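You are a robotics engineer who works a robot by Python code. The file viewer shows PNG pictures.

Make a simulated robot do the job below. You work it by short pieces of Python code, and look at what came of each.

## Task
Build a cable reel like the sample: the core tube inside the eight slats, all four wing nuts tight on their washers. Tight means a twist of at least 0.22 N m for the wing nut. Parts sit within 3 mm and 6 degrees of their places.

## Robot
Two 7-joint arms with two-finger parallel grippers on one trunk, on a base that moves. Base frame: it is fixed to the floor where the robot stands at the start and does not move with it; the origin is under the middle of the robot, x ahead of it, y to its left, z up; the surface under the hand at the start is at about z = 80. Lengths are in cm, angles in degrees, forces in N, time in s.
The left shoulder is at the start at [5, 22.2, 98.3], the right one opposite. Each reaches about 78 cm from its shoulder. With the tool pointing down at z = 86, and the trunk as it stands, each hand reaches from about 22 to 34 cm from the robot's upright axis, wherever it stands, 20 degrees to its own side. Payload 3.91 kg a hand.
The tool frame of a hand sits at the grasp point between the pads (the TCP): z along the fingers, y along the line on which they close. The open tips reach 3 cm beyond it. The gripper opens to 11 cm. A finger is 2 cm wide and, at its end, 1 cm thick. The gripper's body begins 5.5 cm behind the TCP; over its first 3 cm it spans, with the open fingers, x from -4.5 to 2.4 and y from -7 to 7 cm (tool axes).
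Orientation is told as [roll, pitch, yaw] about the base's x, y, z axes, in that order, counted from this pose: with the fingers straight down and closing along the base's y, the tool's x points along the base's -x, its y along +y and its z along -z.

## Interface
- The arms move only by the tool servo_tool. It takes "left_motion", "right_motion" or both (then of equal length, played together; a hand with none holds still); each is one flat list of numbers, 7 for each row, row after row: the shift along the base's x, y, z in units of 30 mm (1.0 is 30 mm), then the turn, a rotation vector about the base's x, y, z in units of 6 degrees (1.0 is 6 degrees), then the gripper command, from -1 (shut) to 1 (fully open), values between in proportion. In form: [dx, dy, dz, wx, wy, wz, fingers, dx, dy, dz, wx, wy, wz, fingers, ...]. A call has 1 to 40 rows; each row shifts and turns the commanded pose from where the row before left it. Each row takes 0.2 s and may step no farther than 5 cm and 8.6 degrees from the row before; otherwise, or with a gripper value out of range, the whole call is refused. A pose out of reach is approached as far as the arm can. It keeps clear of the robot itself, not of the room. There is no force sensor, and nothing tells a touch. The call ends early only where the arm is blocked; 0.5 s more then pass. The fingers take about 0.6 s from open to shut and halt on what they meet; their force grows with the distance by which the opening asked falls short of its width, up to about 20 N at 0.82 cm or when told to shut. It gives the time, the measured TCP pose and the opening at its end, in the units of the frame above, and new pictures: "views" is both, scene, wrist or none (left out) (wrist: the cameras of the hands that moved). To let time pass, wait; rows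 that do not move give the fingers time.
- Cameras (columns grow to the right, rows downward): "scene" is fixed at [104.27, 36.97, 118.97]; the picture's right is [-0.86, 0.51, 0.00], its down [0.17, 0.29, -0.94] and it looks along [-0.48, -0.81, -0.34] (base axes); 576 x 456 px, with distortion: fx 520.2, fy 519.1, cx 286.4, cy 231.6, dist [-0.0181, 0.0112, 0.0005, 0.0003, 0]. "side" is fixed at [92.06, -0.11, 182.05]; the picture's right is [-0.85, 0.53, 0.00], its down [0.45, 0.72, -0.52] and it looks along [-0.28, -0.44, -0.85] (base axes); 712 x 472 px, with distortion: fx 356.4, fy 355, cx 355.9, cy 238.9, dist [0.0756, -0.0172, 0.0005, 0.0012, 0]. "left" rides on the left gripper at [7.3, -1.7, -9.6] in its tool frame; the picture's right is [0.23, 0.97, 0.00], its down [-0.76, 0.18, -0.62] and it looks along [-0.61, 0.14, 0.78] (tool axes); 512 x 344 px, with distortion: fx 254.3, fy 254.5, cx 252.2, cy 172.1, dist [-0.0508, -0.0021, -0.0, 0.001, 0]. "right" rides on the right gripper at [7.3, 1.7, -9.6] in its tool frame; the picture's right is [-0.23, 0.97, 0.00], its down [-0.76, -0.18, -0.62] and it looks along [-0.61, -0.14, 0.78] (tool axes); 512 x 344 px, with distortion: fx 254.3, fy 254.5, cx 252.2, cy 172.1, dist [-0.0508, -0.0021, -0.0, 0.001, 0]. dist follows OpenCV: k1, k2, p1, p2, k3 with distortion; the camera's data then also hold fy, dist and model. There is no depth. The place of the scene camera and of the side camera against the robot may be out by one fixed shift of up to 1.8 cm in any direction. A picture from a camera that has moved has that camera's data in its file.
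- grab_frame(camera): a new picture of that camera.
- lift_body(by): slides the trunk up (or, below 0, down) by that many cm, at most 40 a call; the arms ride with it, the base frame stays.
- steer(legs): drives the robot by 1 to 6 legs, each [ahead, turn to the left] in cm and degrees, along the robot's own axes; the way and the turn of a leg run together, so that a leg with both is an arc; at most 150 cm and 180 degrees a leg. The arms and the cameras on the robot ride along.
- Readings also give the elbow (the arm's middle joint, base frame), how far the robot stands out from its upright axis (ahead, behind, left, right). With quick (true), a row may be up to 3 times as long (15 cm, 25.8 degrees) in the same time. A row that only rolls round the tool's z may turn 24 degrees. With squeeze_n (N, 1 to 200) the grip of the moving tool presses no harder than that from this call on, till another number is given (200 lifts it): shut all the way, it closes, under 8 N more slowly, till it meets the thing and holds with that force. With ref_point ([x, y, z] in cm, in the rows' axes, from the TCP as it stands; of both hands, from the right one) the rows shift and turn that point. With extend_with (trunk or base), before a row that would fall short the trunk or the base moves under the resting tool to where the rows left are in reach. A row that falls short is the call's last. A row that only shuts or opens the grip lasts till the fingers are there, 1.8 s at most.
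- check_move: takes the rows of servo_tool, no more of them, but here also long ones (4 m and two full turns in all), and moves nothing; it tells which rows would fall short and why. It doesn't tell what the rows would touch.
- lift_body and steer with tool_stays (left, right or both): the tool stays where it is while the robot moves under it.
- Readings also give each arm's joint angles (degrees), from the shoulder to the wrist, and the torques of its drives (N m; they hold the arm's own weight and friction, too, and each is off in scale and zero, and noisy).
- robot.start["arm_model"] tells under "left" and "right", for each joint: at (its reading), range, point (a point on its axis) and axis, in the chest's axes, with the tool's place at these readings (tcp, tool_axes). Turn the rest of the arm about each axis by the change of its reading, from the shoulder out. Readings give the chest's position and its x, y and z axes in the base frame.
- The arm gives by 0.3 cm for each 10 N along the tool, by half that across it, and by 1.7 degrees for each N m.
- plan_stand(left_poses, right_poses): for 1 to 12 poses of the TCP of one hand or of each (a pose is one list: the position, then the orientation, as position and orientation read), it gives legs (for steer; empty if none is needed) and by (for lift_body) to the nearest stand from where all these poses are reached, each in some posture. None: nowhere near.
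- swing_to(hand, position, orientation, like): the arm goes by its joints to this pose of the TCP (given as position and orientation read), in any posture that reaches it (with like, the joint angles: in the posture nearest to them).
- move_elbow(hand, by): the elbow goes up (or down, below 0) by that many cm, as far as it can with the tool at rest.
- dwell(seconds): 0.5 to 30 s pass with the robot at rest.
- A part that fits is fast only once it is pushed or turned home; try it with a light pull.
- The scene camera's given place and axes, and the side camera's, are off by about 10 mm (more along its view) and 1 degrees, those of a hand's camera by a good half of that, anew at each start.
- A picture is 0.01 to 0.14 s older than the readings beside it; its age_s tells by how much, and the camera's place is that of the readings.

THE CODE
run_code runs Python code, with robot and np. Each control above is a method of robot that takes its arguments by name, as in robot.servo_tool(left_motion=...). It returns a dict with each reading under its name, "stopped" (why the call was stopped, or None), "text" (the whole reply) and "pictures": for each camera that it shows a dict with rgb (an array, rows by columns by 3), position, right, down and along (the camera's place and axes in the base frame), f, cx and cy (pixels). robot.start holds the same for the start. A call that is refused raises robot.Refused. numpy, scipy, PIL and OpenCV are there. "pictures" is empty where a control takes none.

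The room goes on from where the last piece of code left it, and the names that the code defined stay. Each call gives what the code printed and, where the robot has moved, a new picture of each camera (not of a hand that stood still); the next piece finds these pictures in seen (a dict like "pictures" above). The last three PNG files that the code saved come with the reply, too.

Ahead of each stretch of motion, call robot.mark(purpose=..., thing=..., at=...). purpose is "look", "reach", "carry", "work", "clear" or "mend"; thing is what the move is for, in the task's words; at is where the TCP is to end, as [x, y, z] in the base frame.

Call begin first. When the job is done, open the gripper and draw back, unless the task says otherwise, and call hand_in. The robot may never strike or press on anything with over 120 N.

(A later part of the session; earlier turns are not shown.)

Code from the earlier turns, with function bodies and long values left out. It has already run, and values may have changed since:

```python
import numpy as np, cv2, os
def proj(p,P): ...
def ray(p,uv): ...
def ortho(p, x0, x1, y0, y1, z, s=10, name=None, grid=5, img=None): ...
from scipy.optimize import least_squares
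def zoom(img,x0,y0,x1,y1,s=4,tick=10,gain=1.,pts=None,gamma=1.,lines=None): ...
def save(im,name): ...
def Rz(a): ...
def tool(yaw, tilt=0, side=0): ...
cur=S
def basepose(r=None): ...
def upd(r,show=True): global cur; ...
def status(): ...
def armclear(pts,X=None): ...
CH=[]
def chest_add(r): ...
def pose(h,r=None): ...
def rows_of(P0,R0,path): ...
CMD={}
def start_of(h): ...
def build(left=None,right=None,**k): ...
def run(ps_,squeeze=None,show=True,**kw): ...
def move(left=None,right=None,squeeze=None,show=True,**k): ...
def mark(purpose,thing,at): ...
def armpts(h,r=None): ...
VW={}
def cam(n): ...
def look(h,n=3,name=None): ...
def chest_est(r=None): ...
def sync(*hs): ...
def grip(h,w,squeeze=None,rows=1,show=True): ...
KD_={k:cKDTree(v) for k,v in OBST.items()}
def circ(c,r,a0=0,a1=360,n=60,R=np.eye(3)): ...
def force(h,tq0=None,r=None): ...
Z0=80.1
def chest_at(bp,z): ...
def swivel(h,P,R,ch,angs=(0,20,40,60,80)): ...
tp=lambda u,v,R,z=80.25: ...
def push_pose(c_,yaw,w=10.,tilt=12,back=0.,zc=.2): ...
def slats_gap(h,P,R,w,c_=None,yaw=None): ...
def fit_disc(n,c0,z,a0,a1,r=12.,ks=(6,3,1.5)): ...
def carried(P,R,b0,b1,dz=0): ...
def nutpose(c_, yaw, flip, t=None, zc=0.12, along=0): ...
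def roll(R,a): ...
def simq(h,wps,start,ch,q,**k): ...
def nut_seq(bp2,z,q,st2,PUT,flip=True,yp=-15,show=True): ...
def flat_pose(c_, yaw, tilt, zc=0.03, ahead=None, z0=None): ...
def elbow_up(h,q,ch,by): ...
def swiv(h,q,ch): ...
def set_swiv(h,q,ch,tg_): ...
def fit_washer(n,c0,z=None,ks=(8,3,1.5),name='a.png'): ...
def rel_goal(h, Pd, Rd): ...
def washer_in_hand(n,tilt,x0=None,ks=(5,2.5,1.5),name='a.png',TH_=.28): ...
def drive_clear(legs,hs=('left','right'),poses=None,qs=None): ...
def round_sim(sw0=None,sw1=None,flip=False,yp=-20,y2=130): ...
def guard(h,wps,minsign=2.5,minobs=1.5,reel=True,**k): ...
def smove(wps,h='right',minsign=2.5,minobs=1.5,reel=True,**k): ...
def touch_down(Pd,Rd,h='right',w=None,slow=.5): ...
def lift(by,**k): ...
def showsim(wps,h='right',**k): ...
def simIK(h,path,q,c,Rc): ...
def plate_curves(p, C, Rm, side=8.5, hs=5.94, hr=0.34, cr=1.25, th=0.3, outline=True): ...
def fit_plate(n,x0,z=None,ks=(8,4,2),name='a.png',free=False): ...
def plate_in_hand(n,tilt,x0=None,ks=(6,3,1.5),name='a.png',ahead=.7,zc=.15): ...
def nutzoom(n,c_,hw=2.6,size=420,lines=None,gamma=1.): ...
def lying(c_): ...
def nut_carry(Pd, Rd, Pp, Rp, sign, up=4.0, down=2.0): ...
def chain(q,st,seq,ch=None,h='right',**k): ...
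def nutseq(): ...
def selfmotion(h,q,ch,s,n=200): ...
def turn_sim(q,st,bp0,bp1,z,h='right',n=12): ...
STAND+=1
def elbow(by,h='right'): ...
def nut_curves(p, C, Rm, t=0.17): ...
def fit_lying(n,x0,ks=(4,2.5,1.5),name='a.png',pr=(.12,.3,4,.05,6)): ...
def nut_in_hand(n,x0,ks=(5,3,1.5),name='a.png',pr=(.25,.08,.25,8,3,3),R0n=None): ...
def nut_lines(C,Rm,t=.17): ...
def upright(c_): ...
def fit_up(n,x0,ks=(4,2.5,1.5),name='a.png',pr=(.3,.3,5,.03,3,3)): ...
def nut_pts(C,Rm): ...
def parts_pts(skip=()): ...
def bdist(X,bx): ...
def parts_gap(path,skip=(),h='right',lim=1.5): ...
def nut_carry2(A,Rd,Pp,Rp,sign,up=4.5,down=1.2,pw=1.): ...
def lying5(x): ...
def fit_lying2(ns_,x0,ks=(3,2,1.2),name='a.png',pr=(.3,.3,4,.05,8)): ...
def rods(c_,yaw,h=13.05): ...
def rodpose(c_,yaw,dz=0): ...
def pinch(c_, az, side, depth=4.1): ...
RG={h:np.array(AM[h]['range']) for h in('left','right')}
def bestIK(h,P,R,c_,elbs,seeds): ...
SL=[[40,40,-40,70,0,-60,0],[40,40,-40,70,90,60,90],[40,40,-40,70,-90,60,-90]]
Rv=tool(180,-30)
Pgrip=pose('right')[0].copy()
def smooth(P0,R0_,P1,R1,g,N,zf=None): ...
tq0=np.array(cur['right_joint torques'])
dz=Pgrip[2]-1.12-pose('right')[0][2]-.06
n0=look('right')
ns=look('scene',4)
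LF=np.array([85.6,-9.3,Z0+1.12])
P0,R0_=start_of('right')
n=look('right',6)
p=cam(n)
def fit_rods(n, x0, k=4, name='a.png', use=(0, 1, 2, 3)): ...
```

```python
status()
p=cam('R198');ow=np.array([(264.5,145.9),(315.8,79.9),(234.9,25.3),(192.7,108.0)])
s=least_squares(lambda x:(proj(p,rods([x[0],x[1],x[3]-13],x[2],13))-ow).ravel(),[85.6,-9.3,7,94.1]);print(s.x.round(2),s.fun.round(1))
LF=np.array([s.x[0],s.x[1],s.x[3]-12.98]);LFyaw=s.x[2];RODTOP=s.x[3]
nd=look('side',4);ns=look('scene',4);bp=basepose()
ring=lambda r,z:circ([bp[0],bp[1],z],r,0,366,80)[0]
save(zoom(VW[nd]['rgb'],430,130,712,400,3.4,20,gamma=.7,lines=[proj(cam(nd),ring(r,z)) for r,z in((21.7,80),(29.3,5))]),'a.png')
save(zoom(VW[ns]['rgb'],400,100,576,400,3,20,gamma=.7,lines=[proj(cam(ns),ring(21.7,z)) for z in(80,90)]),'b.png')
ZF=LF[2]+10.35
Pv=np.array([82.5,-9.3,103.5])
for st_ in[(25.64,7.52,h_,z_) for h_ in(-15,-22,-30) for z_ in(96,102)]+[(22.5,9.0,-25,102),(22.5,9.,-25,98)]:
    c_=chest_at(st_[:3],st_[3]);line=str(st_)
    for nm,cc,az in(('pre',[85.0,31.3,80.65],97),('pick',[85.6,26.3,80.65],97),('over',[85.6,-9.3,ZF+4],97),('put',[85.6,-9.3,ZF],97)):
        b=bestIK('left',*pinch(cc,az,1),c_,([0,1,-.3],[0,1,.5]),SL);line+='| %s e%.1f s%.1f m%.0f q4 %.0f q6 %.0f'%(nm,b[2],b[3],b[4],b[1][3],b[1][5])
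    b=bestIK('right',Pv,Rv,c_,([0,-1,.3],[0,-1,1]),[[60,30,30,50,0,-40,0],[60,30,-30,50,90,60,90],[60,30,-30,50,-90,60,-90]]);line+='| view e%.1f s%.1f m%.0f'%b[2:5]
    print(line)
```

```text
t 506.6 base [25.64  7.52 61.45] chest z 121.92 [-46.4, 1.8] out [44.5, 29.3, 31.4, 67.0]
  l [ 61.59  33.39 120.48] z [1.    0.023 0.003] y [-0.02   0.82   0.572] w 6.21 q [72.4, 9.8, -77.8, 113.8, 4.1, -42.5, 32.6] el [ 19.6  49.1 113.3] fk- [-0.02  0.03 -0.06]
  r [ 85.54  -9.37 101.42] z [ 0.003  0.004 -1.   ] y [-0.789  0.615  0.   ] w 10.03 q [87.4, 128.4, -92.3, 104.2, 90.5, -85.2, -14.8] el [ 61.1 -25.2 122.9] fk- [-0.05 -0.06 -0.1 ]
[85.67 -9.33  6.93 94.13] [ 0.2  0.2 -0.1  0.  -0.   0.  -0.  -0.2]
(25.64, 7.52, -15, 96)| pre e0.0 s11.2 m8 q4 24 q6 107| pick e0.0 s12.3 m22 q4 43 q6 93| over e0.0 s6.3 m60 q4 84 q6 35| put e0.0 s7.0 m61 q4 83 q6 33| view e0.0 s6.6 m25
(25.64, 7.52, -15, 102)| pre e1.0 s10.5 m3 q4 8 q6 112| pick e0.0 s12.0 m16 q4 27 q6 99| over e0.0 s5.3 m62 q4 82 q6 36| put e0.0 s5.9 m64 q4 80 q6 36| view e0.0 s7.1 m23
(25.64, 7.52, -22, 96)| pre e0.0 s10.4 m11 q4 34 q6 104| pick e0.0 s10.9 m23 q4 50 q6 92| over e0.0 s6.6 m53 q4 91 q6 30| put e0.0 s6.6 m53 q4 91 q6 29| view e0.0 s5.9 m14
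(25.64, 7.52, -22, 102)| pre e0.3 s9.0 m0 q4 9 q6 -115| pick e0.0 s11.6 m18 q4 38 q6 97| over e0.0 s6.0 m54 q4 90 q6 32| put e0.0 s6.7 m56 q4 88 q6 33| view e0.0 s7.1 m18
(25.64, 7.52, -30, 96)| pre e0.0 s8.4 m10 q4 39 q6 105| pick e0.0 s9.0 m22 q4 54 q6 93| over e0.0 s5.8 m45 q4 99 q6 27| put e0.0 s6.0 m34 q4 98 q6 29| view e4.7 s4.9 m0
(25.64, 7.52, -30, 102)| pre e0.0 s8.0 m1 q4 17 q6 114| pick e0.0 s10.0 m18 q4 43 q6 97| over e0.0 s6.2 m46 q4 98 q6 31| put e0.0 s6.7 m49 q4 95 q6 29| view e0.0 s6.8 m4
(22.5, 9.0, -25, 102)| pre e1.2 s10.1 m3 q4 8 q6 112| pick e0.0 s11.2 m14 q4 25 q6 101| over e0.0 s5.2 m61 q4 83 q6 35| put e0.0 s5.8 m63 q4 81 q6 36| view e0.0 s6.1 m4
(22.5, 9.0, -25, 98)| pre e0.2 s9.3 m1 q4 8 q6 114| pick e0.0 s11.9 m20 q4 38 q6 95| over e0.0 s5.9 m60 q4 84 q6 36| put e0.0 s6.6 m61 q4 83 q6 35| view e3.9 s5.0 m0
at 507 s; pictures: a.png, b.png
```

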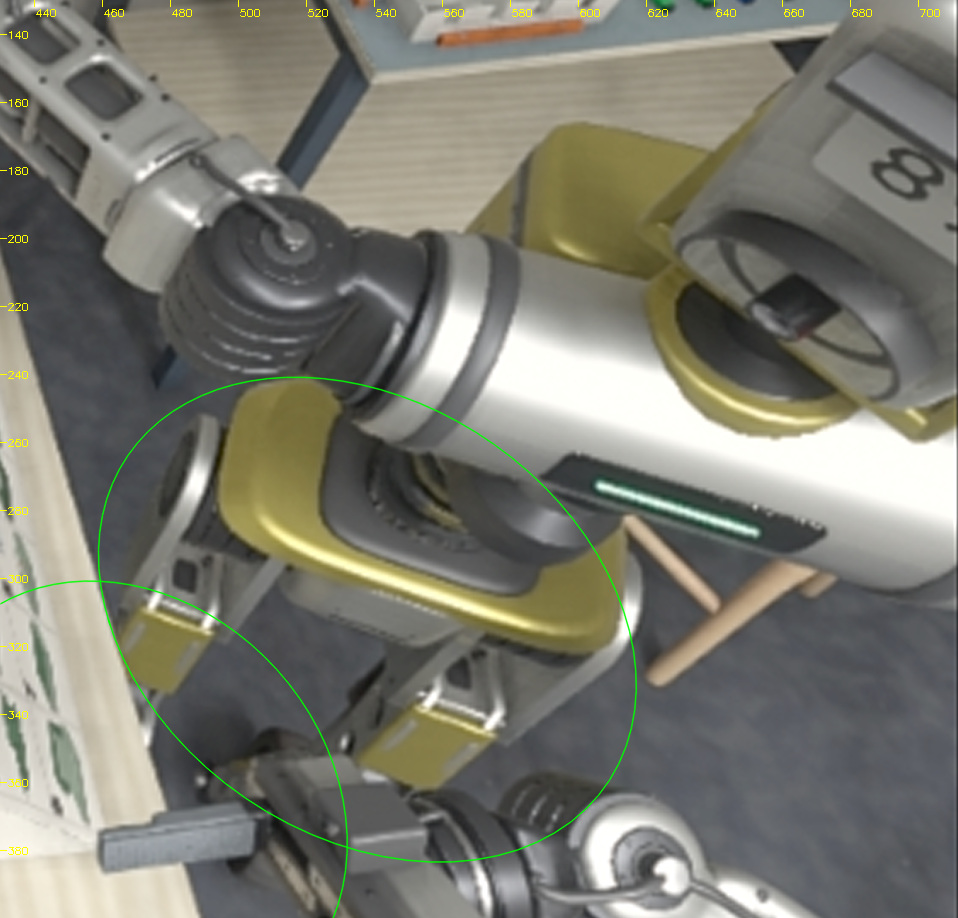

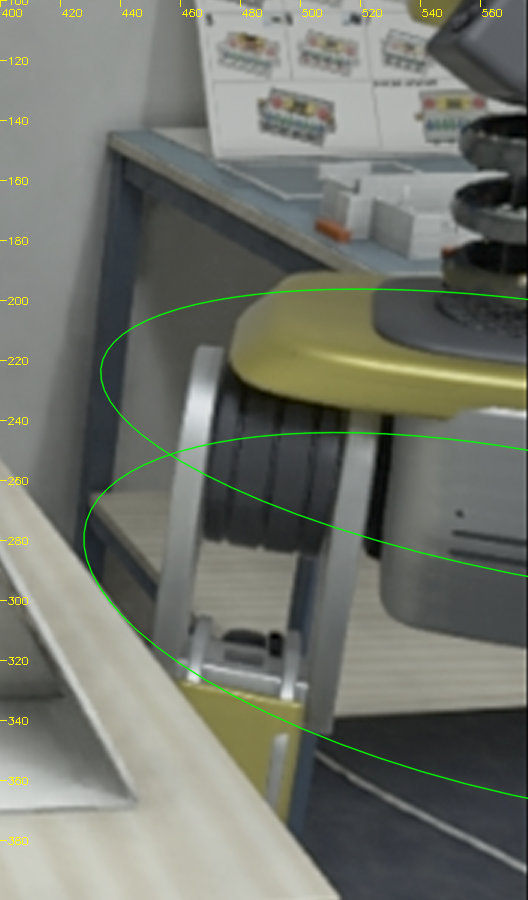

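```python
def stays_sim(h,q,st,b0,b1,n=16,show=True):
    mx=0;ms=99;Q=[]
    for f in np.linspace(0,1,n+1)[1:]:
        b=np.array(b0)+(np.array(b1)-np.array(b0))*f;c_=chest_at(b[:3],b[3]);o=simIK(h,[(*st,5.)],q,*c_);q=o[-1][0];mx=max(mx,o[-1][1]);ms=min(ms,armclear(o[-1][2]));Q.append(q)
    Q=np.array(Q)
    if show: print('  stays',h,'err',round(mx,2),'arm-sign',ms,'q',q.round().astype(int).tolist(),'sw',swiv(h,q,c_),'el',o[-1][2][3].round(1),'margin',np.minimum(Q-RG[h][:,0],RG[h][:,1]-Q).min(0).round().astype(int).tolist())
    return q,c_
b0=[*basepose(),121.9];b1=[b0[0],b0[1],-18,121.9];b2=[b0[0],b0[1],-18,97]
qr=np.array(cur['right_joint angles']);ql=np.array(cur['left_joint angles'])
for yw,Pv in((180,[82.5,-9.3,104.]),(205,[83.5,-11.,104.]),(160,[82.5,-7.5,104.])):
    Rv=tool(yw,-28);Pv=np.array(Pv);print('view',yw,'cam',(Pv+Rv@[7.3,1.7,-9.6]).round(1))
    q_,st=chain(qr,start_of('right'),[('to view',[(np.array([84.5,-9.3,103.5]),tool((52+yw)/2,-10),11.),(Pv,Rv,11.)])],w=8.3)
    q_,c_=stays_sim('right',q_,st,b0,b1);q_,c_=stays_sim('right',q_,st,b1,b2)
Pp_,Rp_=pinch([85.6,26.3,80.65],97,1)
for Pl,yl in(([69,52,108.],-10),([66,50,104.],-30),([64,46,106.],-30)):
    Rl=Rz(yl+83)@Rp_;Pl=np.array(Pl);print('left',Pl,yl)
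    q_,st=chain(ql,start_of('left'),[('out',[(Pl,Rl,5.)])],h='left',w=8.3)
    q_,c_=stays_sim('left',q_,st,b0,b1);q_,c_=stays_sim('left',q_,st,b1,b2)
    q_,st=chain(q_,st,[('pre',[(Pp_+[-10,4,6],Rz(15)@Rp_,5.),(Pp_+[-8,1.5,0],Rz(5)@Rp_,5.)]),('pick',[(Pp_,Rp_,5.)]),('carry',[(Pp_+[0,0,5],Rp_,2.),(pinch([85.6,18,ZF+4.3],97,1)[0],Rp_,2.),(pinch([85.6,-9.3,ZF+4.3],97,1)[0],Rp_,2.),(pinch([85.6,-9.3,ZF],97,1)[0],Rp_,2.)])],ch=c_,h='left',w=8.3)
```

```text
view 180 cam [ 84.4 -11.  115.9]
to view 18 arm-sign 8.0 err 0.18 {'sign': 8.3, 'wall': 17.6} reel 4.31 zmin 98.4 q [69, 147, -90, 131, 71, -52, -123] sw 21 maxstep 14.0
  stays right err 0.0 arm-sign 7.1 q [80, 8, -75, 69, 57, -77, -138] sw -17 el [ 50.7 -26.5 117. ] margin [90, 9, 61, 13, 94, 32, 34]
  stays right err 0.0 arm-sign 2.8 q [107, -3, -64, 44, 70, -95, -153] sw -17 el [ 51.2 -20.8 106.7] margin [63, 20, 72, 42, 94, 20, 19]
view 205 cam [ 86.  -11.7 115.9]
to view 21 arm-sign 9.6 err 1.75 {'sign': 9.2, 'wall': 17.6} reel 4.3 zmin 98.4 q [47, 145, -92, 120, 105, -24, -172] sw 44 maxstep 34.0
  stays right err 0.02 arm-sign 5.0 q [84, 12, -81, 64, 77, -67, -172] sw -10 el [ 50.1 -28.4 118.9] margin [86, 4, 61, 22, 59, 28, 0]
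  stays right err 2.22 arm-sign 3.4 q [110, 6, -75, 50, 90, -85, -172] sw -7 el [ 49.7 -25.  107.5] margin [60, 29, 59, 48, 74, 30, 0]
view 160 cam [ 83.7  -9.8 115.9]
to view 16 arm-sign 8.1 err 0.01 {'sign': 8.1, 'wall': 17.6} reel 4.33 zmin 98.4 q [79, 139, -89, 133, 63, -74, -97] sw 11 maxstep 7.0
  stays right err 0.0 arm-sign 7.9 q [85, 1, -84, 64, 57, -81, -114] sw -8 el [ 52.2 -23.1 119.4] margin [85, 18, 60, 12, 101, 24, 58]
  stays right err 0.01 arm-sign 3.5 q [112, -10, -72, 36, 70, -97, -134] sw -7 el [ 51.1 -16.6 108.3] margin [58, 13, 64, 34, 94, 18, 38]
left [ 69.  52. 108.] -10
out 9 arm-sign 19.1 err 0.02 {'sign': 12.9, 'wall': 39.3} reel 46.5 zmin 101.7 q [65, 1, -70, 51, -27, 26, -4] sw -28 maxstep 11.0
  stays left err 0.01 arm-sign 25.7 q [-63, 31, 61, 117, -22, 18, -6] sw -13 el [ 22.   49.7 109.8] margin [3, 32, 77, 27, 137, 94, 166]
  stays left err 0.02 arm-sign 16.4 q [-66, 47, 108, 120, -76, 39, 81] sw -34 el [27.8 54.5 89.9] margin [0, 55, 39, 20, 88, 76, 91]
pre 11 arm-sign 14.5 err 0.01 {'sign': 18.8, 'wall': 26.2} reel 38.4 zmin 74.4 q [-12, 58, 23, 75, -33, 85, 0] sw -27 maxstep 12.0
pick 5 arm-sign 10.5 err 0.01 {'sign': 21.3, 'wall': 17.1} reel 35.94 zmin 74.3 q [30, 55, -5, 45, -42, 98, -2] sw -39 maxstep 14.0
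carry 17 arm-sign 3.3 err 0.02 {'sign': 13.7, 'wall': 15.9} reel 0.48 zmin 75.3 q [47, 36, -30, 86, -64, 47, 33] sw -45 maxstep 6.0
left [ 66.  50. 104.] -30
out 10 arm-sign 19.3 err 0.0 {'sign': 12.3, 'wall': 41.6} reel 46.38 zmin 97.7 q [66, -5, -71, 28, -23, 60, -13] sw -26 maxstep 15.0
  stays left err 0.01 arm-sign 27.7 q [-15, 115, -78, 105, 84, 95, -81] sw 95 el [ 48.9  52.6 132. ] margin [46, 28, 69, 39, 80, 20, 91]
  stays left err 0.02 arm-sign 16.4 q [66, 147, -76, 114, 26, 44, -11] sw 16 el [ 22.2  50.8 107.1] margin [51, 0, 61, 29, 77, 13, 92]
pre 10 arm-sign 15.7 err 0.01 {'sign': 18.3, 'wall': 26.2} reel 38.4 zmin 74.4 q [66, 90, -100, 75, 16, 80, -33] sw 29 maxstep 8.0
pick 5 arm-sign 12.3 err 0.0 {'sign': 21.3, 'wall': 17.1} reel 35.94 zmin 74.3 q [69, 70, -98, 45, 15, 93, -25] sw 24 maxstep 10.0
carry 17 arm-sign 6.1 err 0.02 {'sign': 13.7, 'wall': 15.9} reel 0.48 zmin 75.3 q [83, 52, -89, 86, 5, 31, -11] sw 1 maxstep 6.0
left [ 64.  46. 106.] -30
out 10 arm-sign 19.3 err 0.0 {'sign': 11.9, 'wall': 42.8} reel 46.29 zmin 99.7 q [63, 7, -73, 58, -25, 44, -6] sw -24 maxstep 11.0
  stays left err 0.01 arm-sign 25.0 q [-66, 27, 59, 117, -20, 41, -10] sw -9 el [ 19.9  48.4 110.4] margin [0, 38, 75, 27, 139, 74, 131]
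  stays left err 0.0 arm-sign 16.4 q [-66, 40, 107, 123, -43, 47, 55] sw -33 el [24.6 52.8 88.7] margin [0, 49, 40, 18, 121, 68, 117]
pre 11 arm-sign 15.1 err 0.01 {'sign': 16.4, 'wall': 26.2} reel 38.4 zmin 74.4 q [-17, 65, 18, 75, -22, 82, -7] sw -15 maxstep 12.0
pick 5 arm-sign 10.9 err 0.02 {'sign': 21.3, 'wall': 17.1} reel 35.94 zmin 74.3 q [31, 58, -12, 45, -35, 96, -5] sw -31 maxstep 16.0
carry 17 arm-sign 4.2 err 0.02 {'sign': 13.7, 'wall': 15.9} reel 0.48 zmin 75.3 q [49, 39, -35, 86, -57, 43, 30] sw -39 maxstep 6.0
at 507 s; pictures: none, as the robot has not moved
```

```python
def sim_change(h1,hf,zf,L1,L2,yw,Pv,tl=-28):
    bA=[b0[0],b0[1],h1,121.9];bB=[b0[0],b0[1],hf,121.9];bC=[b0[0],b0[1],hf,zf]
    Rv=tool(yw,tl);Pv=np.array(Pv)
    print('RIGHT');q_,c_=stays_sim('right',qr,start_of('right'),b0,bA)
    q_,st=chain(q_,start_of('right'),[('to view',[(np.array([84.5,-9.3,103.5]),tool((52+yw)/2,-10),11.),(Pv,Rv,11.)])],ch=c_,w=8.3)
    q_,c_=stays_sim('right',q_,st,bA,bB);q_,c_=stays_sim('right',q_,st,bB,bC)
    print('LEFT');q_,st=chain(ql,start_of('left'),[('out1',[(np.array(L1[0]),Rz(L1[1]+83)@Rp_,5.)])],h='left',w=8.3)
    q_,c_=stays_sim('left',q_,st,b0,bA)
    q_,st=chain(q_,st,[('out2',[(np.array(L2[0]),Rz(L2[1]+83)@Rp_,5.)])],h='left',ch=c_,w=8.3)
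    q_,c_=stays_sim('left',q_,st,bA,bB);st=(st[0]+[0,0,zf-121.9],st[1]);c_=chest_at(bC[:3],zf)
    chain(q_,st,[('pre',[(Pp_+[-7,2.5,0],Rz(8)@Rp_,5.)]),('pick',[(Pp_,Rp_,5.)]),('carry',[(Pp_+[0,0,5],Rp_,2.),(pinch([85.6,18,ZF+4.3],97,1)[0],Rp_,2.),(pinch([85.6,-9.3,ZF+4.3],97,1)[0],Rp_,2.),(pinch([85.6,-9.3,ZF],97,1)[0],Rp_,2.)])],ch=c_,h='left',w=8.3)
sim_change(20,-20,100,([67,50,110.],-10),([73,42,103.5],-52),160,[82.5,-7.5,104.])
```

```text
RIGHT
  stays right err 0.0 arm-sign 10.3 q [88, 56, -90, 80, 89, -88, -9] sw 1 el [ 63.1 -27.6 121.3] margin [82, 23, 55, 40, 74, 27, 159]
to view 16 arm-sign 8.1 err 0.01 {'sign': 8.1, 'wall': 17.6} reel 4.33 zmin 98.4 q [96, 62, -99, 110, 63, -85, -90] sw 5 maxstep 7.0
  stays right err 0.0 arm-sign 8.1 q [91, -2, -95, 61, 68, -74, -113] sw 5 el [ 51.6 -22.5 122.5] margin [75, 21, 48, 36, 96, 31, 59]
  stays right err 0.0 arm-sign 5.0 q [112, -10, -83, 40, 80, -91, -131] sw 5 el [ 50.3 -17.6 111.2] margin [58, 13, 53, 38, 84, 24, 41]
LEFT
out1 9 arm-sign 19.4 err 0.01 {'sign': 12.9, 'wall': 40.7} reel 46.51 zmin 103.7 q [67, 8, -75, 66, -27, 17, 1] sw -22 maxstep 9.0
  stays left err 0.02 arm-sign 24.9 q [24, 67, -34, 111, -28, -2, 5] sw -13 el [ 19.8  57.7 110.9] margin [90, 35, 72, 33, 136, 100, 167]
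out2 8 arm-sign 21.9 err 0.02 {'sign': 15.3, 'wall': 34.0} reel 43.15 zmin 97.2 q [44, 41, -45, 69, -33, 56, -3] sw -28 maxstep 10.0
  stays left err 0.02 arm-sign 21.9 q [-64, 57, 46, 95, -2, 54, -25] sw 5 el [ 34.5  55.2 114. ] margin [2, 67, 101, 49, 133, 60, 141]
pre 5 arm-sign 16.1 err 0.01 {'sign': 21.0, 'wall': 26.3} reel 39.13 zmin 74.4 q [-29, 82, -1, 70, 10, 80, -31] sw 22 maxstep 17.0
pick 5 arm-sign 11.6 err 0.02 {'sign': 22.5, 'wall': 17.1} reel 35.94 zmin 74.4 q [30, 62, -25, 41, -24, 96, -13] sw -16 maxstep 17.0
carry 17 arm-sign 5.7 err 0.02 {'sign': 13.7, 'wall': 15.9} reel 0.48 zmin 75.3 q [49, 45, -43, 87, -45, 38, 19] sw -29 maxstep 7.0
at 507 s; pictures: none, as the robot has not moved
```

```python
for h1,L1,L2 in((8,([68,52,108.],-15),([77,43,103.],-60)),(0,([68,52,106.],-15),([77,42,103.],-66)),(5,([66,54,104.],-12),([77,42,103.],-62))):
    print('=====',h1,L1,L2);sim_change(h1,-20,100,L1,L2,160,[82.5,-7.5,104.])
```

```text
===== 8 ([68, 52, 108.0], -15) ([77, 43, 103.0], -60)
RIGHT
  stays right err 0.02 arm-sign 9.5 q [88, 34, -90, 64, 89, -88, -15] sw 0 el [ 61.2 -25.2 121.2] margin [82, 25, 55, 40, 74, 27, 157]
to view 16 arm-sign 8.1 err 0.01 {'sign': 8.1, 'wall': 17.6} reel 4.33 zmin 98.4 q [97, 42, -101, 98, 66, -80, -93] sw 8 maxstep 7.0
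  stays right err 0.0 arm-sign 8.1 q [93, -2, -97, 61, 70, -73, -112] sw 8 el [ 51.6 -22.4 123.1] margin [74, 21, 46, 48, 94, 35, 60]
  stays right err 0.0 arm-sign 5.1 q [113, -10, -85, 40, 83, -90, -131] sw 7 el [ 50.1 -17.6 111.5] margin [57, 13, 51, 38, 81, 25, 41]
LEFT
out1 9 arm-sign 19.3 err 0.01 {'sign': 12.9, 'wall': 40.3} reel 46.51 zmin 101.7 q [66, 2, -71, 48, -25, 33, -6] sw -26 maxstep 12.0
  stays left err 0.01 arm-sign 27.0 q [-24, 66, 14, 109, -6, 12, -18] sw -11 el [ 20.9  57.  110.7] margin [42, 30, 76, 35, 139, 85, 154]
out2 8 arm-sign 24.3 err 0.0 {'sign': 17.8, 'wall': 30.3} reel 43.21 zmin 96.7 q [42, 48, -40, 59, -28, 69, -7] sw -24 maxstep 14.0
  stays left err 0.02 arm-sign 24.3 q [-28, 104, -38, 78, 55, 84, -57] sw 65 el [ 51.8  52.7 126.3] margin [32, 43, 109, 59, 109, 31, 115]
pre 4 arm-sign 16.1 err 0.02 {'sign': 22.2, 'wall': 26.3} reel 39.13 zmin 74.4 q [-28, 84, -6, 70, 14, 81, -34] sw 26 maxstep 17.0
pick 5 arm-sign 11.6 err 0.01 {'sign': 22.5, 'wall': 17.1} reel 35.94 zmin 74.4 q [30, 62, -26, 41, -23, 96, -14] sw -15 maxstep 17.0
carry 17 arm-sign 5.7 err 0.02 {'sign': 13.7, 'wall': 15.9} reel 0.48 zmin 75.3 q [49, 46, -43, 87, -44, 38, 19] sw -29 maxstep 7.0
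===== 0 ([68, 52, 106.0], -15) ([77, 42, 103.0], -66)
RIGHT
  stays right err 0.02 arm-sign 9.0 q [88, 18, -90, 48, 89, -88, -22] sw 0 el [ 59.5 -22.1 121.1] margin [82, 25, 55, 40, 74, 27, 150]
to view 16 arm-sign 8.1 err 0.01 {'sign': 8.1, 'wall': 17.6} reel 4.33 zmin 98.4 q [97, 29, -102, 89, 68, -77, -97] sw 10 maxstep 7.0
  stays right err 0.0 arm-sign 8.1 q [93, -2, -98, 61, 71, -72, -112] sw 9 el [ 51.6 -22.3 123.4] margin [74, 21, 46, 57, 93, 38, 60]
  stays right err 0.0 arm-sign 5.2 q [114, -10, -86, 40, 84, -89, -131] sw 9 el [ 50.1 -17.6 111.7] margin [56, 13, 49, 38, 80, 26, 41]
LEFT
out1 9 arm-sign 19.2 err 0.01 {'sign': 12.8, 'wall': 40.3} reel 46.47 zmin 99.7 q [64, 0, -69, 45, -27, 35, -8] sw -29 maxstep 13.0
  stays left err 0.02 arm-sign 26.6 q [-44, 56, 34, 110, -8, 16, -20] sw -11 el [ 21.1  55.2 109.6] margin [22, 29, 79, 34, 138, 83, 152]
out2 9 arm-sign 24.1 err 0.02 {'sign': 16.8, 'wall': 29.6} reel 42.26 zmin 96.7 q [32, 56, -30, 62, -27, 74, -8] sw -21 maxstep 16.0
  stays left err 0.02 arm-sign 24.1 q [-50, 74, 26, 74, 5, 73, -28] sw 14 el [ 43.7  55.3 115.9] margin [16, 67, 119, 61, 139, 41, 142]
pre 4 arm-sign 16.1 err 0.02 {'sign': 22.2, 'wall': 26.3} reel 39.13 zmin 74.4 q [-29, 81, 0, 70, 9, 80, -31] sw 21 maxstep 12.0
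pick 5 arm-sign 11.5 err 0.02 {'sign': 22.5, 'wall': 17.1} reel 35.94 zmin 74.4 q [30, 61, -25, 41, -24, 96, -13] sw -16 maxstep 17.0
carry 17 arm-sign 5.7 err 0.02 {'sign': 13.7, 'wall': 15.9} reel 0.48 zmin 75.3 q [49, 45, -43, 87, -45, 38, 19] sw -29 maxstep 7.0
===== 5 ([66, 54, 104.0], -12) ([77, 42, 103.0], -62)
RIGHT
  stays right err 0.02 arm-sign 9.3 q [88, 28, -90, 58, 89, -88, -17] sw 0 el [ 60.6 -24.2 121.2] margin [82, 25, 55, 40, 74, 27, 155]
to view 16 arm-sign 8.1 err 0.01 {'sign': 8.1, 'wall': 17.6} reel 4.33 zmin 98.4 q [97, 37, -101, 94, 67, -79, -94] sw 9 maxstep 7.0
  stays right err 0.0 arm-sign 8.1 q [93, -2, -98, 61, 71, -73, -112] sw 8 el [ 51.6 -22.4 123.2] margin [73, 21, 46, 51, 93, 36, 60]
  stays right err 0.0 arm-sign 5.2 q [113, -10, -86, 40, 83, -90, -131] sw 8 el [ 50.1 -17.6 111.6] margin [57, 13, 50, 38, 81, 25, 41]
LEFT
out1 10 arm-sign 19.4 err 0.01 {'sign': 12.8, 'wall': 42.5} reel 46.49 zmin 97.7 q [60, 3, -66, 47, -28, 35, -10] sw -32 maxstep 11.0
  stays left err 0.02 arm-sign 28.1 q [-35, 57, 24, 107, -9, 16, -22] sw -13 el [ 19.   54.7 108. ] margin [31, 32, 82, 37, 136, 83, 150]
out2 9 arm-sign 23.5 err 0.01 {'sign': 16.9, 'wall': 30.3} reel 42.24 zmin 96.7 q [37, 50, -35, 62, -29, 70, -7] sw -24 maxstep 14.0
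  stays left err 0.02 arm-sign 23.5 q [-53, 71, 31, 78, 4, 67, -27] sw 12 el [ 42.2  55.5 115.4] margin [13, 68, 114, 62, 136, 46, 141]
pre 4 arm-sign 16.1 err 0.01 {'sign': 22.2, 'wall': 26.3} reel 39.13 zmin 74.4 q [-29, 82, -1, 70, 9, 80, -31] sw 22 maxstep 15.0
pick 5 arm-sign 11.6 err 0.02 {'sign': 22.5, 'wall': 17.1} reel 35.94 zmin 74.4 q [30, 62, -25, 41, -24, 96, -13] sw -16 maxstep 17.0
carry 17 arm-sign 5.7 err 0.02 {'sign': 13.7, 'wall': 15.9} reel 0.48 zmin 75.3 q [49, 45, -43, 87, -45, 38, 19] sw -29 maxstep 7.0
at 507 s; pictures: none, as the robot has not moved
```

```python
def turn_stays(legs,which):
    global STAND
    B0={h:pose(h)[0].copy() for h in('left','right')}
    r=upd(robot.steer(legs=[[float(a),float(b)] for a,b in legs],tool_stays=which),False);CH.clear();CMD.clear();chest_add(r);STAND+=1;sync()
    print(r['stopped'],basepose().round(2),'t',r['clock'],{h:(pose(h)[0]-B0[h]).round(2) for h in B0});status()
mark('reach','upper flange',Pp_)
smove([(np.array([68,52,108.]),Rz(68)@Rp_,5.)],h='left',w=8.3)
turn_stays([[0,-53]],'both')
```

```text
guard 9 rows; arm-sign 19.3 err 0.01 {'sign': 12.4, 'wall': 40.3, 'reel': 45.97} zmin 101.7 q [66, 2, -71, 48, -25, 33, -6] sw -26 q6min 1.0
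  l at [ 68.08  51.98 108.08] err [ 0.08 -0.02  0.08] [ 0.2  0.1 -0.1] w 5.05 q [66.7, 1.5, -71.6, 47.9, -24.0, 33.3, -6.0] el [ 22.9  46.5 110.9]
  t 509.0 rows 9 chest z 121.92
None [25.97  7.5   8.55] t 517.4 {'left': array([-0.23, -0.01, -0.01]), 'right': array([-0.  ,  0.11,  0.06])}
t 517.4 base [25.97  7.5   8.55] chest z 122.1 [-46.5, 1.8] out [62.0, 29.3, 56.1, 44.0]
  l [ 67.88  51.98 108.24] z [ 0.966 -0.26  -0.002] y [ 0.    -0.006  1.   ] w 5.05 q [-22.8, 66.1, 12.5, 109.0, -7.5, 11.7, -17.8] el [ 20.9  57.  110.8] fk- [-0.05 -0.   -0.35]
  r [ 85.47  -9.28 101.42] z [ 0.002  0.    -1.   ] y [-0.792  0.611 -0.002] w 10.03 q [88.0, 35.6, -90.2, 65.0, 89.0, -88.1, -14.4] el [ 61.6 -25.4 121.2] fk- [-0.04  0.04 -0.21]
at 517 s; pictures: scene, left, side
```

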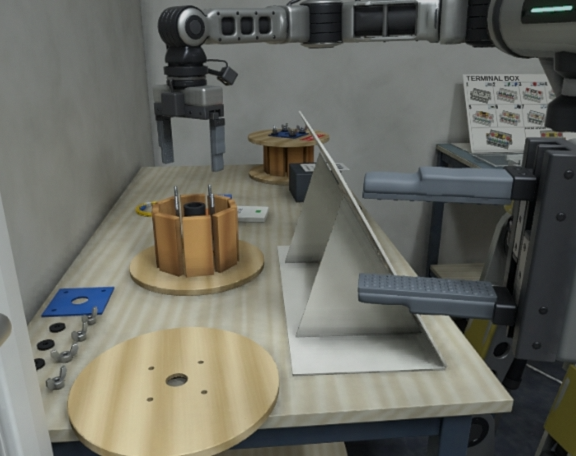

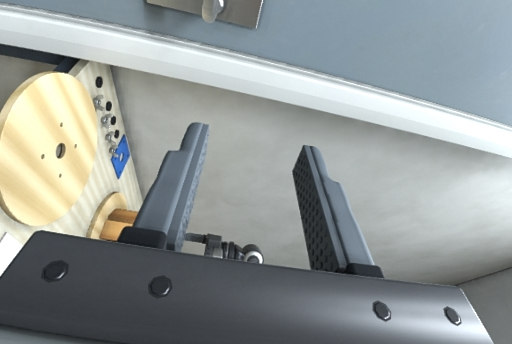

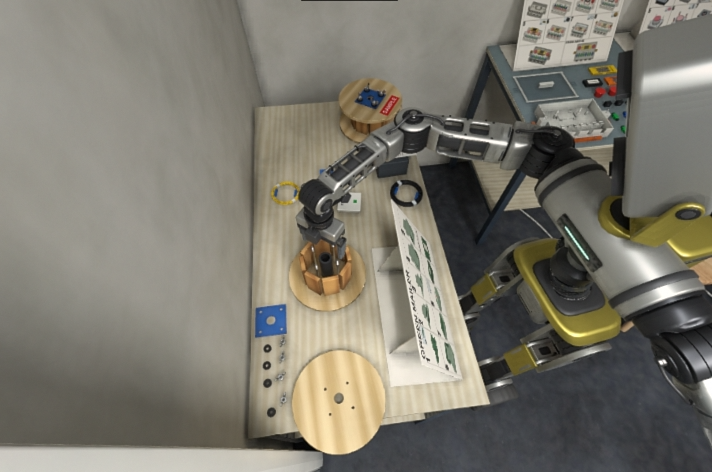

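```python
nl=look('left',4);p=cam(nl);print(nl,p['position'].round(1))
for u_ in(96.5,100,103):
    for uv in((150,3),(256,27),(213,20),(210,0)):
        d=ray(p,uv)[0];t=(u_-p['position'][0])/d[0];print(u_,uv,(p['position']+d*t).round(1))
save(zoom(p['rgb'],0,0,512,260,2.4,50,gamma=.9),'a.png')
print([k for k in VW if k[0]=='L'])
```

```text
L201 [ 61.1  61.5 106.3]
96.5 (150, 3) [96.5 46.3 94. ]
96.5 (256, 27) [ 96.5  46.6 107.9]
96.5 (213, 20) [ 96.5  46.  102.2]
96.5 (210, 0) [ 96.5  48.4 101.5]
100 (150, 3) [100.   44.8  92.7]
100 (256, 27) [100.   45.1 108.1]
100 (213, 20) [100.   44.5 101.8]
100 (210, 0) [100.   47.1 101.1]
103 (150, 3) [103.   43.5  91.7]
103 (256, 27) [103.   43.8 108.2]
103 (213, 20) [103.   43.2 101.4]
103 (210, 0) [103.   45.9 100.7]
['L2', 'L3', 'L4', 'L0', 'L11', 'L12', 'L15', 'L16', 'L17', 'L29', 'L42', 'L44', 'L51', 'L58', 'L65', 'L72', 'L75', 'L81', 'L89', 'L97', 'L201']
at 517 s; pictures: a.png
```

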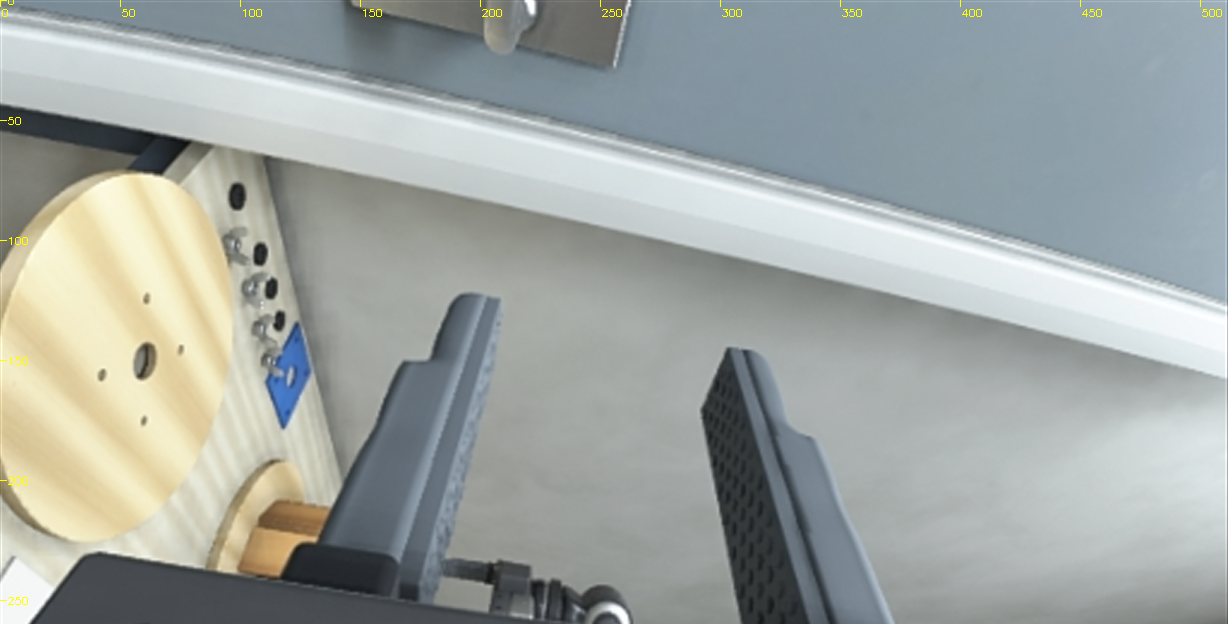

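```python
Rv=tool(160,-28);Pv=np.array([82.5,-7.5,104.])
wr=[(np.array([84.5,-9.3,103.5]),tool(106,-10),11.),(Pv,Rv,11.)];wl=[(np.array([76,42.5,104.6]),Rz(23)@Rp_,5.)]
assert guard('right',wr,w=8.3) and guard('left',wl,w=8.3)
ps_=build(wl,wr,w=8.3);r=robot.check_move(**{h+'_motion':rows_of(*start_of(h),p) for h,p in ps_.items()});print(r['text'])
run(ps_)
b0=[*basepose(),122.1]
for h in('left','right'): stays_sim(h,np.array(cur[h+'_joint angles']),start_of(h),b0,[b0[0],b0[1],-16,122.1])
```

```text
guard 16 rows; arm-sign 8.1 err 0.01 {'sign': 8.1, 'wall': 17.3, 'reel': 4.46} zmin 98.4 q [96, 44, -101, 99, 65, -80, -92] sw 8 q6min 80.0
 guard 8 rows; arm-sign 23.6 err 0.0 {'sign': 16.8, 'wall': 31.2, 'reel': 43.23} zmin 98.3 q [40, 50, -39, 65, -28, 66, -5] sw -23 q6min 14.0
every row is in reach
  l at [ 76.03  42.58 104.65] err [0.03 0.08 0.05] [-0.1  0.   0. ] w 5.05 q [40.2, 50.0, -38.3, 65.3, -28.6, 66.2, -4.6] el [ 38.1  54.  107.7]
  r at [ 82.53  -7.53 103.99] err [ 0.03 -0.03 -0.01] [-0.1  0.1  0.1] w 10.86 q [96.5, 43.6, -101.2, 98.9, 65.5, -80.4, -92.8] el [ 59.7 -29.2 124.5]
  t 521.1 rows 16 chest z 122.13
  stays left err 0.01 arm-sign 23.6 q [-24, 104, -34, 83, 49, 77, -55] sw 56 el [ 48.7  54.4 126.9] margin [35, 43, 110, 61, 115, 38, 117]
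  stays right err 0.0 arm-sign 8.1 q [93, 5, -98, 69, 69, -74, -108] sw 8 el [ 53.1 -24.1 123.5] margin [74, 28, 46, 46, 95, 35, 64]
at 521 s; pictures: scene, right, left, side
```

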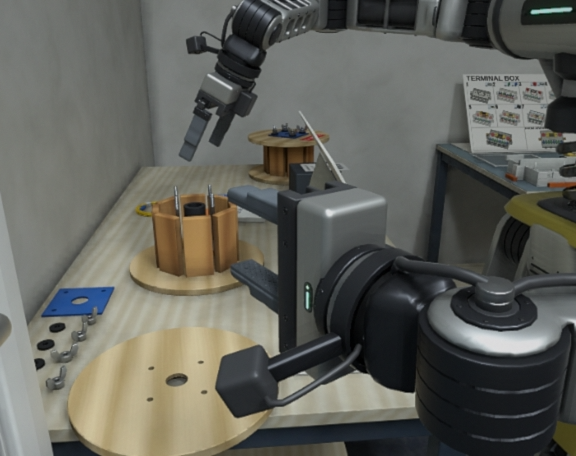

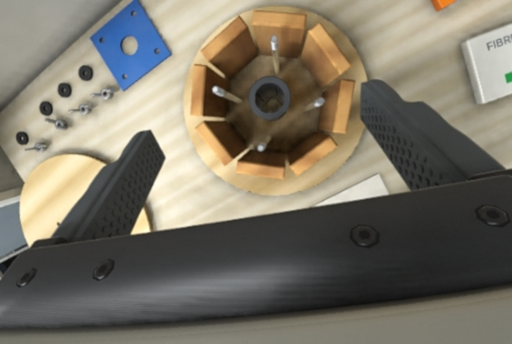

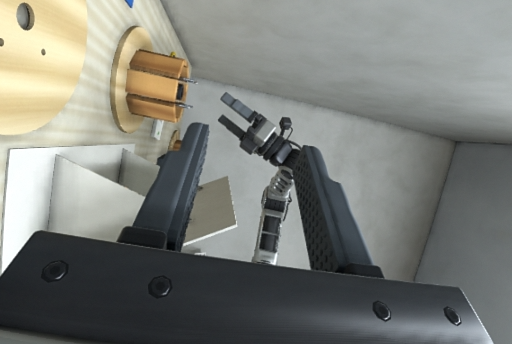

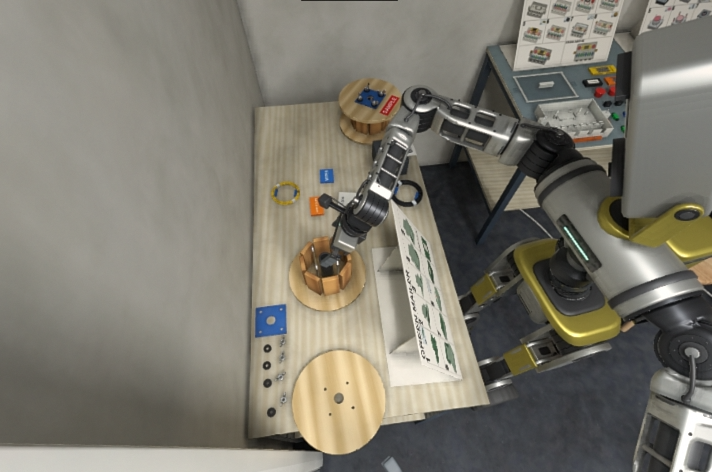

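```python
turn_stays([[0,-24.5]],'both')
b0=[*basepose(),chest_est()[0][2]];dz=80.75-pose('left')[0][2];print(dz)
stays_sim('right',np.array(cur['right_joint angles']),start_of('right'),b0,[*b0[:3],b0[3]+dz])
ch=chest_at(b0[:3],b0[3]+dz);st=(start_of('left')[0]+[0,0,dz],start_of('left')[1])
chain(np.array(cur['left_joint angles']),st,[('pre',[(Pp_+[-5,2.5,0],Rz(8)@Rp_,5.)]),('pick',[(Pp_,Rp_,5.)]),('carry',[(Pp_+[0,-3,5],Rp_,2.),(pinch([85.6,18,ZF+4.3],97,1)[0],Rp_,2.),(pinch([85.6,-9.3,ZF+4.3],97,1)[0],Rp_,2.),(pinch([85.6,-9.3,ZF],97,1)[0],Rp_,2.)])],ch=ch,h='left',w=8.3)
```

```text
None [25.7   7.65 -9.25] t 524.6 {'left': array([ 0.06, -0.06,  0.03]), 'right': array([ 0.03, -0.1 ,  0.07])}
t 524.6 base [25.7   7.65 -9.25] chest z 122.21 [-46.4, 1.9] out [61.8, 29.3, 62.6, 35.1]
  l [ 76.    42.64 104.66] z [ 0.501 -0.866 -0.   ] y [0.002 0.001 1.   ] w 5.05 q [-6.5, 79.2, -14.6, 79.6, 5.5, 61.7, -25.7] el [ 39.9  57.2 116. ] fk- [ 0.1  -0.18  0.03]
  r [ 82.63  -7.69 104.08] z [ 0.44  -0.163 -0.883] y [-0.344 -0.939  0.002] w 10.86 q [93.5, 16.2, -97.9, 77.9, 67.4, -76.5, -103.0] el [ 55.3 -26.1 123.6] fk- [-0.06  0.   -0.02]
-23.93378878631799
  stays right err 0.0 arm-sign 4.2 q [115, 8, -86, 57, 83, -95, -122] sw 6 el [ 53.3 -21.7 110.9] margin [55, 31, 50, 55, 81, 20, 50]
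pre 4 arm-sign 17.2 err 0.01 {'sign': 23.5, 'wall': 24.5} reel 38.8 zmin 74.4 q [28, 63, -29, 60, -20, 81, -10] sw -13 maxstep 14.0
pick 4 arm-sign 12.1 err 0.02 {'sign': 24.1, 'wall': 17.1} reel 35.94 zmin 74.4 q [54, 47, -38, 29, -33, 99, -10] sw -28 maxstep 12.0
carry 16 arm-sign 5.4 err 0.02 {'sign': 13.7, 'wall': 15.9} reel 0.48 zmin 75.2 q [60, 29, -50, 75, -47, 43, 20] sw -34 maxstep 9.0
at 525 s; pictures: scene, side
```

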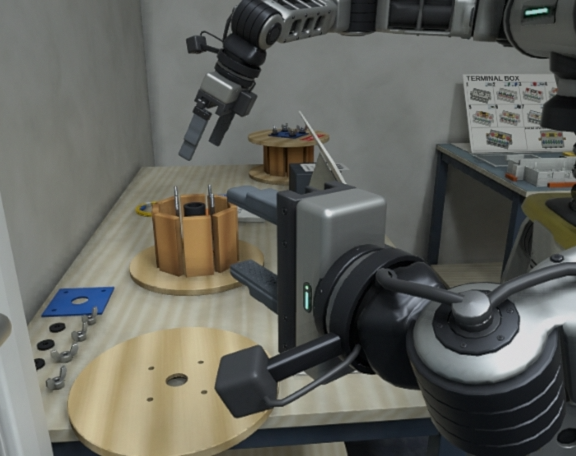

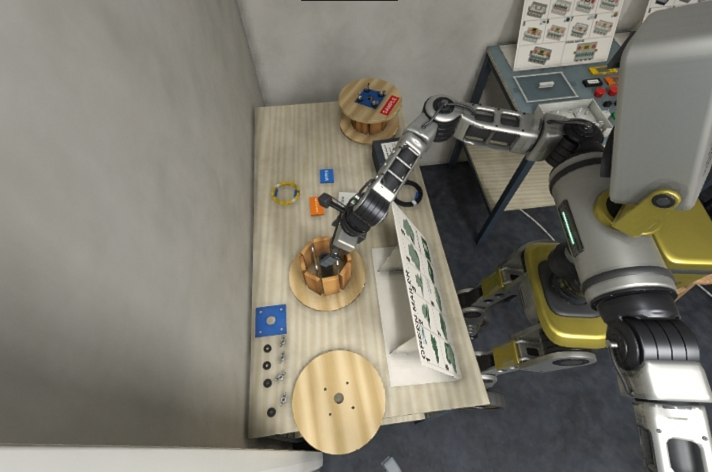

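```python
print(cur['text'][:420])
Pr=pose('right')[0].copy()
lift(dz,tool_stays='right');print(cur['stopped'],cur['text'][:200]);status();print((pose('right')[0]-Pr).round(2),armclear(armpts('right')))
nl=look('left',4);p=cam(nl);UF=np.array([85.6,26.3])
save(zoom(p['rgb'],0,0,512,260,2.4,50,gamma=.8,lines=[proj(p,circ(np.r_[UF,z],12,0,366,90)[0]) for z in(Z0,Z0+1.12)]),'a.png')
```

```text
clock: 524.6
left_position: [86.9, 6.45, 104.66]
left_orientation: [90.0, -0.1, -175.0]
left_width: 5.05
left_joint angles: [-6.5, 79.2, -14.6, 79.6, 5.5, 61.7, -25.7]
left_joint torques: [6.14, 11.38, 6.79, 1.18, 0.67, 0.34, -0.08]
left_elbow: [60.31, 34.9, 115.99]
right_position: [71.6, -41.95, 104.08]
right_orientation: [0.1, 28.0, 134.9]
right_width: 10.86
right_joint angles: [93.5, 16.2, -97.9, 77.9, 67.4, -76.5
chest [26.77, -4.07, 98.32] [25.9   7.6  98.29] [-22.4, 25.8]
None clock: 528.7
left_position: [87.03, 6.25, 80.86]
left_orientation: [90.0, -0.2, -175.1]
left_width: 5.05
left_joint angles: [-6.2, 79.2, -14.7, 79.4, 5.4, 61.8, -25.4]
left_joint torques: [5.99, 10.93
t 528.7 base [25.7   7.65 -9.25] chest z 98.32 [-22.4, 25.8] out [61.7, 29.3, 62.6, 31.5]
  l [76.2  42.51 80.86] z [ 0.499 -0.866 -0.   ] y [0.003 0.002 1.   ] w 5.05 q [-6.2, 79.2, -14.7, 79.4, 5.4, 61.8, -25.4] el [40.1 57.4 91.9] fk- [0.07 0.13 0.03]
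  r [ 82.6   -7.65 104.15] z [ 0.44  -0.163 -0.883] y [-0.344 -0.939  0.002] w 10.86 q [115.0, 9.1, -86.2, 58.4, 82.6, -95.5, -121.3] el [ 53.6 -21.9 110.8] fk- [0.05 0.04 0.06]
[ 0.01 -0.02  0.12] 4.2
at 529 s; pictures: scene, left, side, a.png
```

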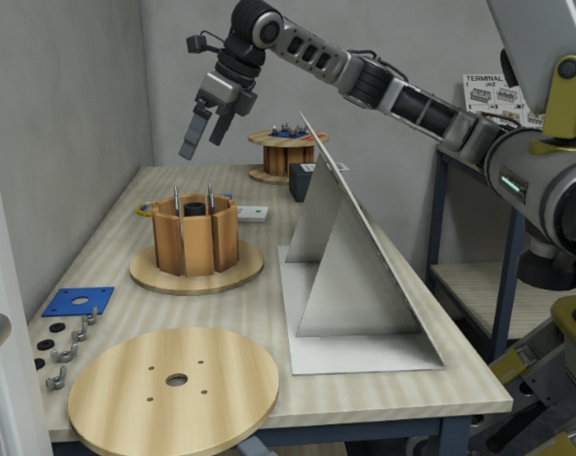

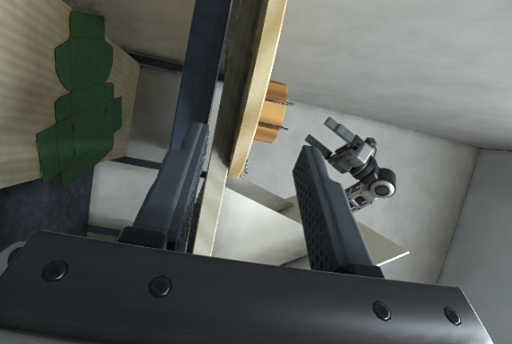

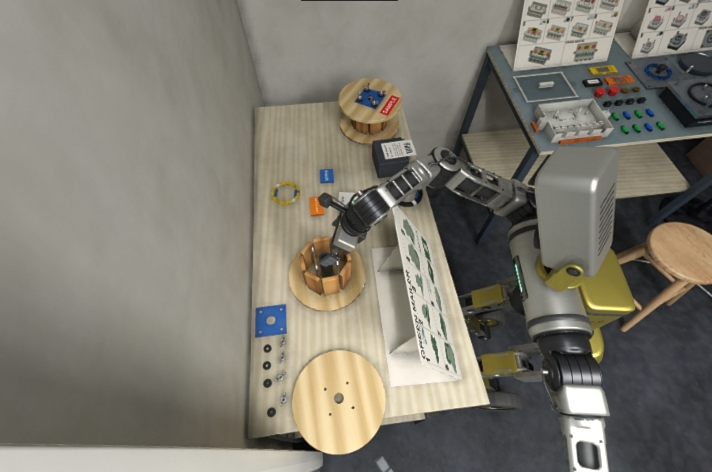

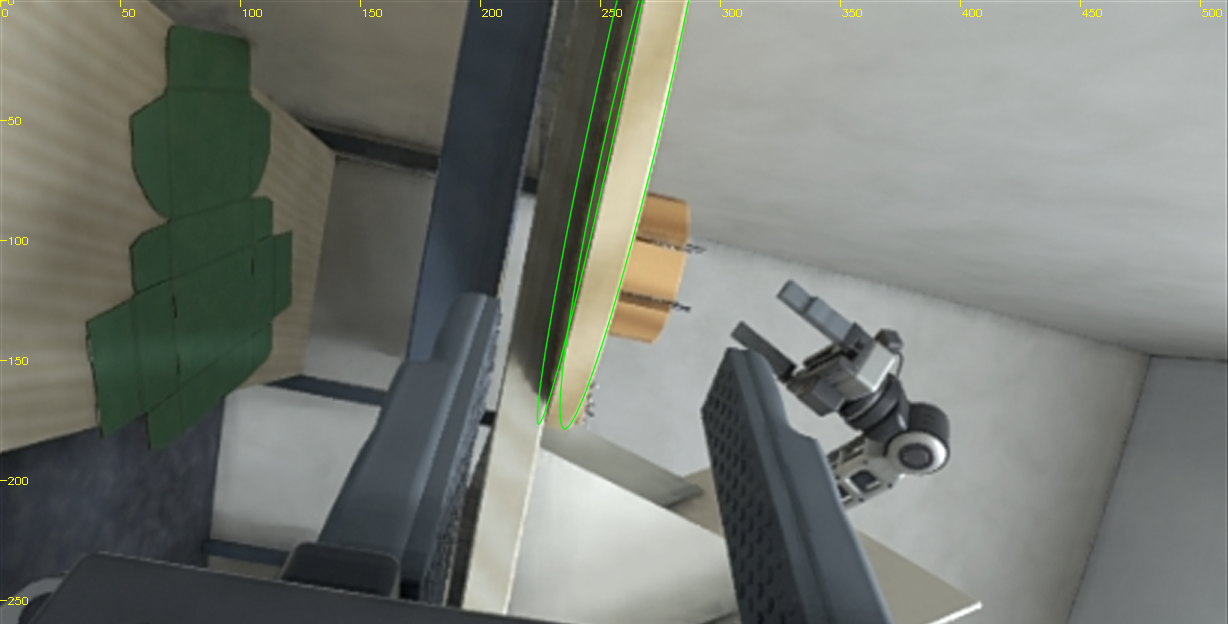

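```python
nd=look('side',6);ns=look('scene',6)
def uf_curves(p,C,Rm,rim=(0,360),holes=True,hr=.35,cr=1.28):
    out=[]
    if rim: out.append((p,*circ(C,12.,rim[0],rim[1],48,Rm)))
    if holes:
        for k in range(4): out.append((p,*circ(C+Rm@(Rz(45+90*k)@[4.2,0,0]),hr,n=10,R=Rm)))
    return out
def spot(p,X,hw=3,dark=True):
    # centroid of a small dark or bright spot
    g=p['rgb'].astype(float).mean(2);u_,v_=proj(p,np.array(X)[None])[0]
    for it in range(3):
        yy,xx=np.mgrid[int(round(v_))-hw:int(round(v_))+hw+1,int(round(u_))-hw:int(round(u_))+hw+1];w=g[yy,xx];bg=np.median(np.r_[w[0],w[-1],w[:,0],w[:,-1]]);w=(bg-w) if dark else (w-bg)
        w=np.maximum(w-.25*w.max(),0);u_,v_=(w*xx).sum()/w.sum(),(w*yy).sum()/w.sum()
    return np.array([u_,v_])
def holes(C,Rm): return np.array([C+Rm@(Rz(45+90*k)@[4.2,0,0]) for k in range(4)])
for k,hw in((nd,3),(ns,5)):
    p=cam(k);o=np.array([spot(p,X,hw) for X in holes(np.r_[85.6,26.3,Z0+1.12],Rz(7.4))])
    s=least_squares(lambda x:(proj(p,holes(np.r_[x[:2],Z0+1.12],Rz(x[2])))-o).ravel(),[85.6,26.3,7.4]);print(k,s.x.round(2),s.fun.round(2))
UF=np.array([85.6,26.3]);UFyaw=s.x[2]
Pp_,Rp_=pinch([85.6,26.3,Z0+.56],90+UFyaw,1,4.1)
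wl=[(Pp_+[-5,2.5,0],Rz(8)@Rp_,4.6),(Pp_+[-1,.4,0],Rp_,4.),(Pp_,Rp_,3.6,.4)]
smove(wl,h='left',w=6)
nl=look('left',4);p=cam(nl)
save(zoom(p['rgb'],130,0,400,260,3.4,20,gamma=.6,lines=[proj(p,circ(np.r_[UF,z],12,0,366,90)[0]) for z in(Z0,Z0+1.12)]),'a.png')
nd=look('side',4);save(zoom(VW[nd]['rgb'],280,340,400,472,6,10,gamma=.9),'b.png')
```

```text
sd203 [85.56 26.34  7.53] [-0.01  0.03 -0.05 -0.05  0.06  0.    0.    0.02]
sc204 [85.56 26.35  7.3 ] [-0.01 -0.06 -0.01 -0.03  0.04  0.02 -0.03  0.08]
 guard 7 rows; arm-sign 12.3 err 0.01 {'sign': 23.6, 'wall': 17.2, 'reel': 35.93} zmin 74.4 q [53, 47, -38, 31, -33, 98, -10] sw -28 q6min 63.0
  l at [84.23 36.94 80.57] err [ 0.01 -0.13 -0.09] [-0.2 -0.2 -0.3] w 3.54 q [52.6, 46.7, -37.8, 30.8, -33.2, 98.5, -10.3] el [55.6 46.6 86.4]
  t 531.0 rows 7 chest z 98.32
at 531 s; pictures: scene, left, side, a.png, b.png
```

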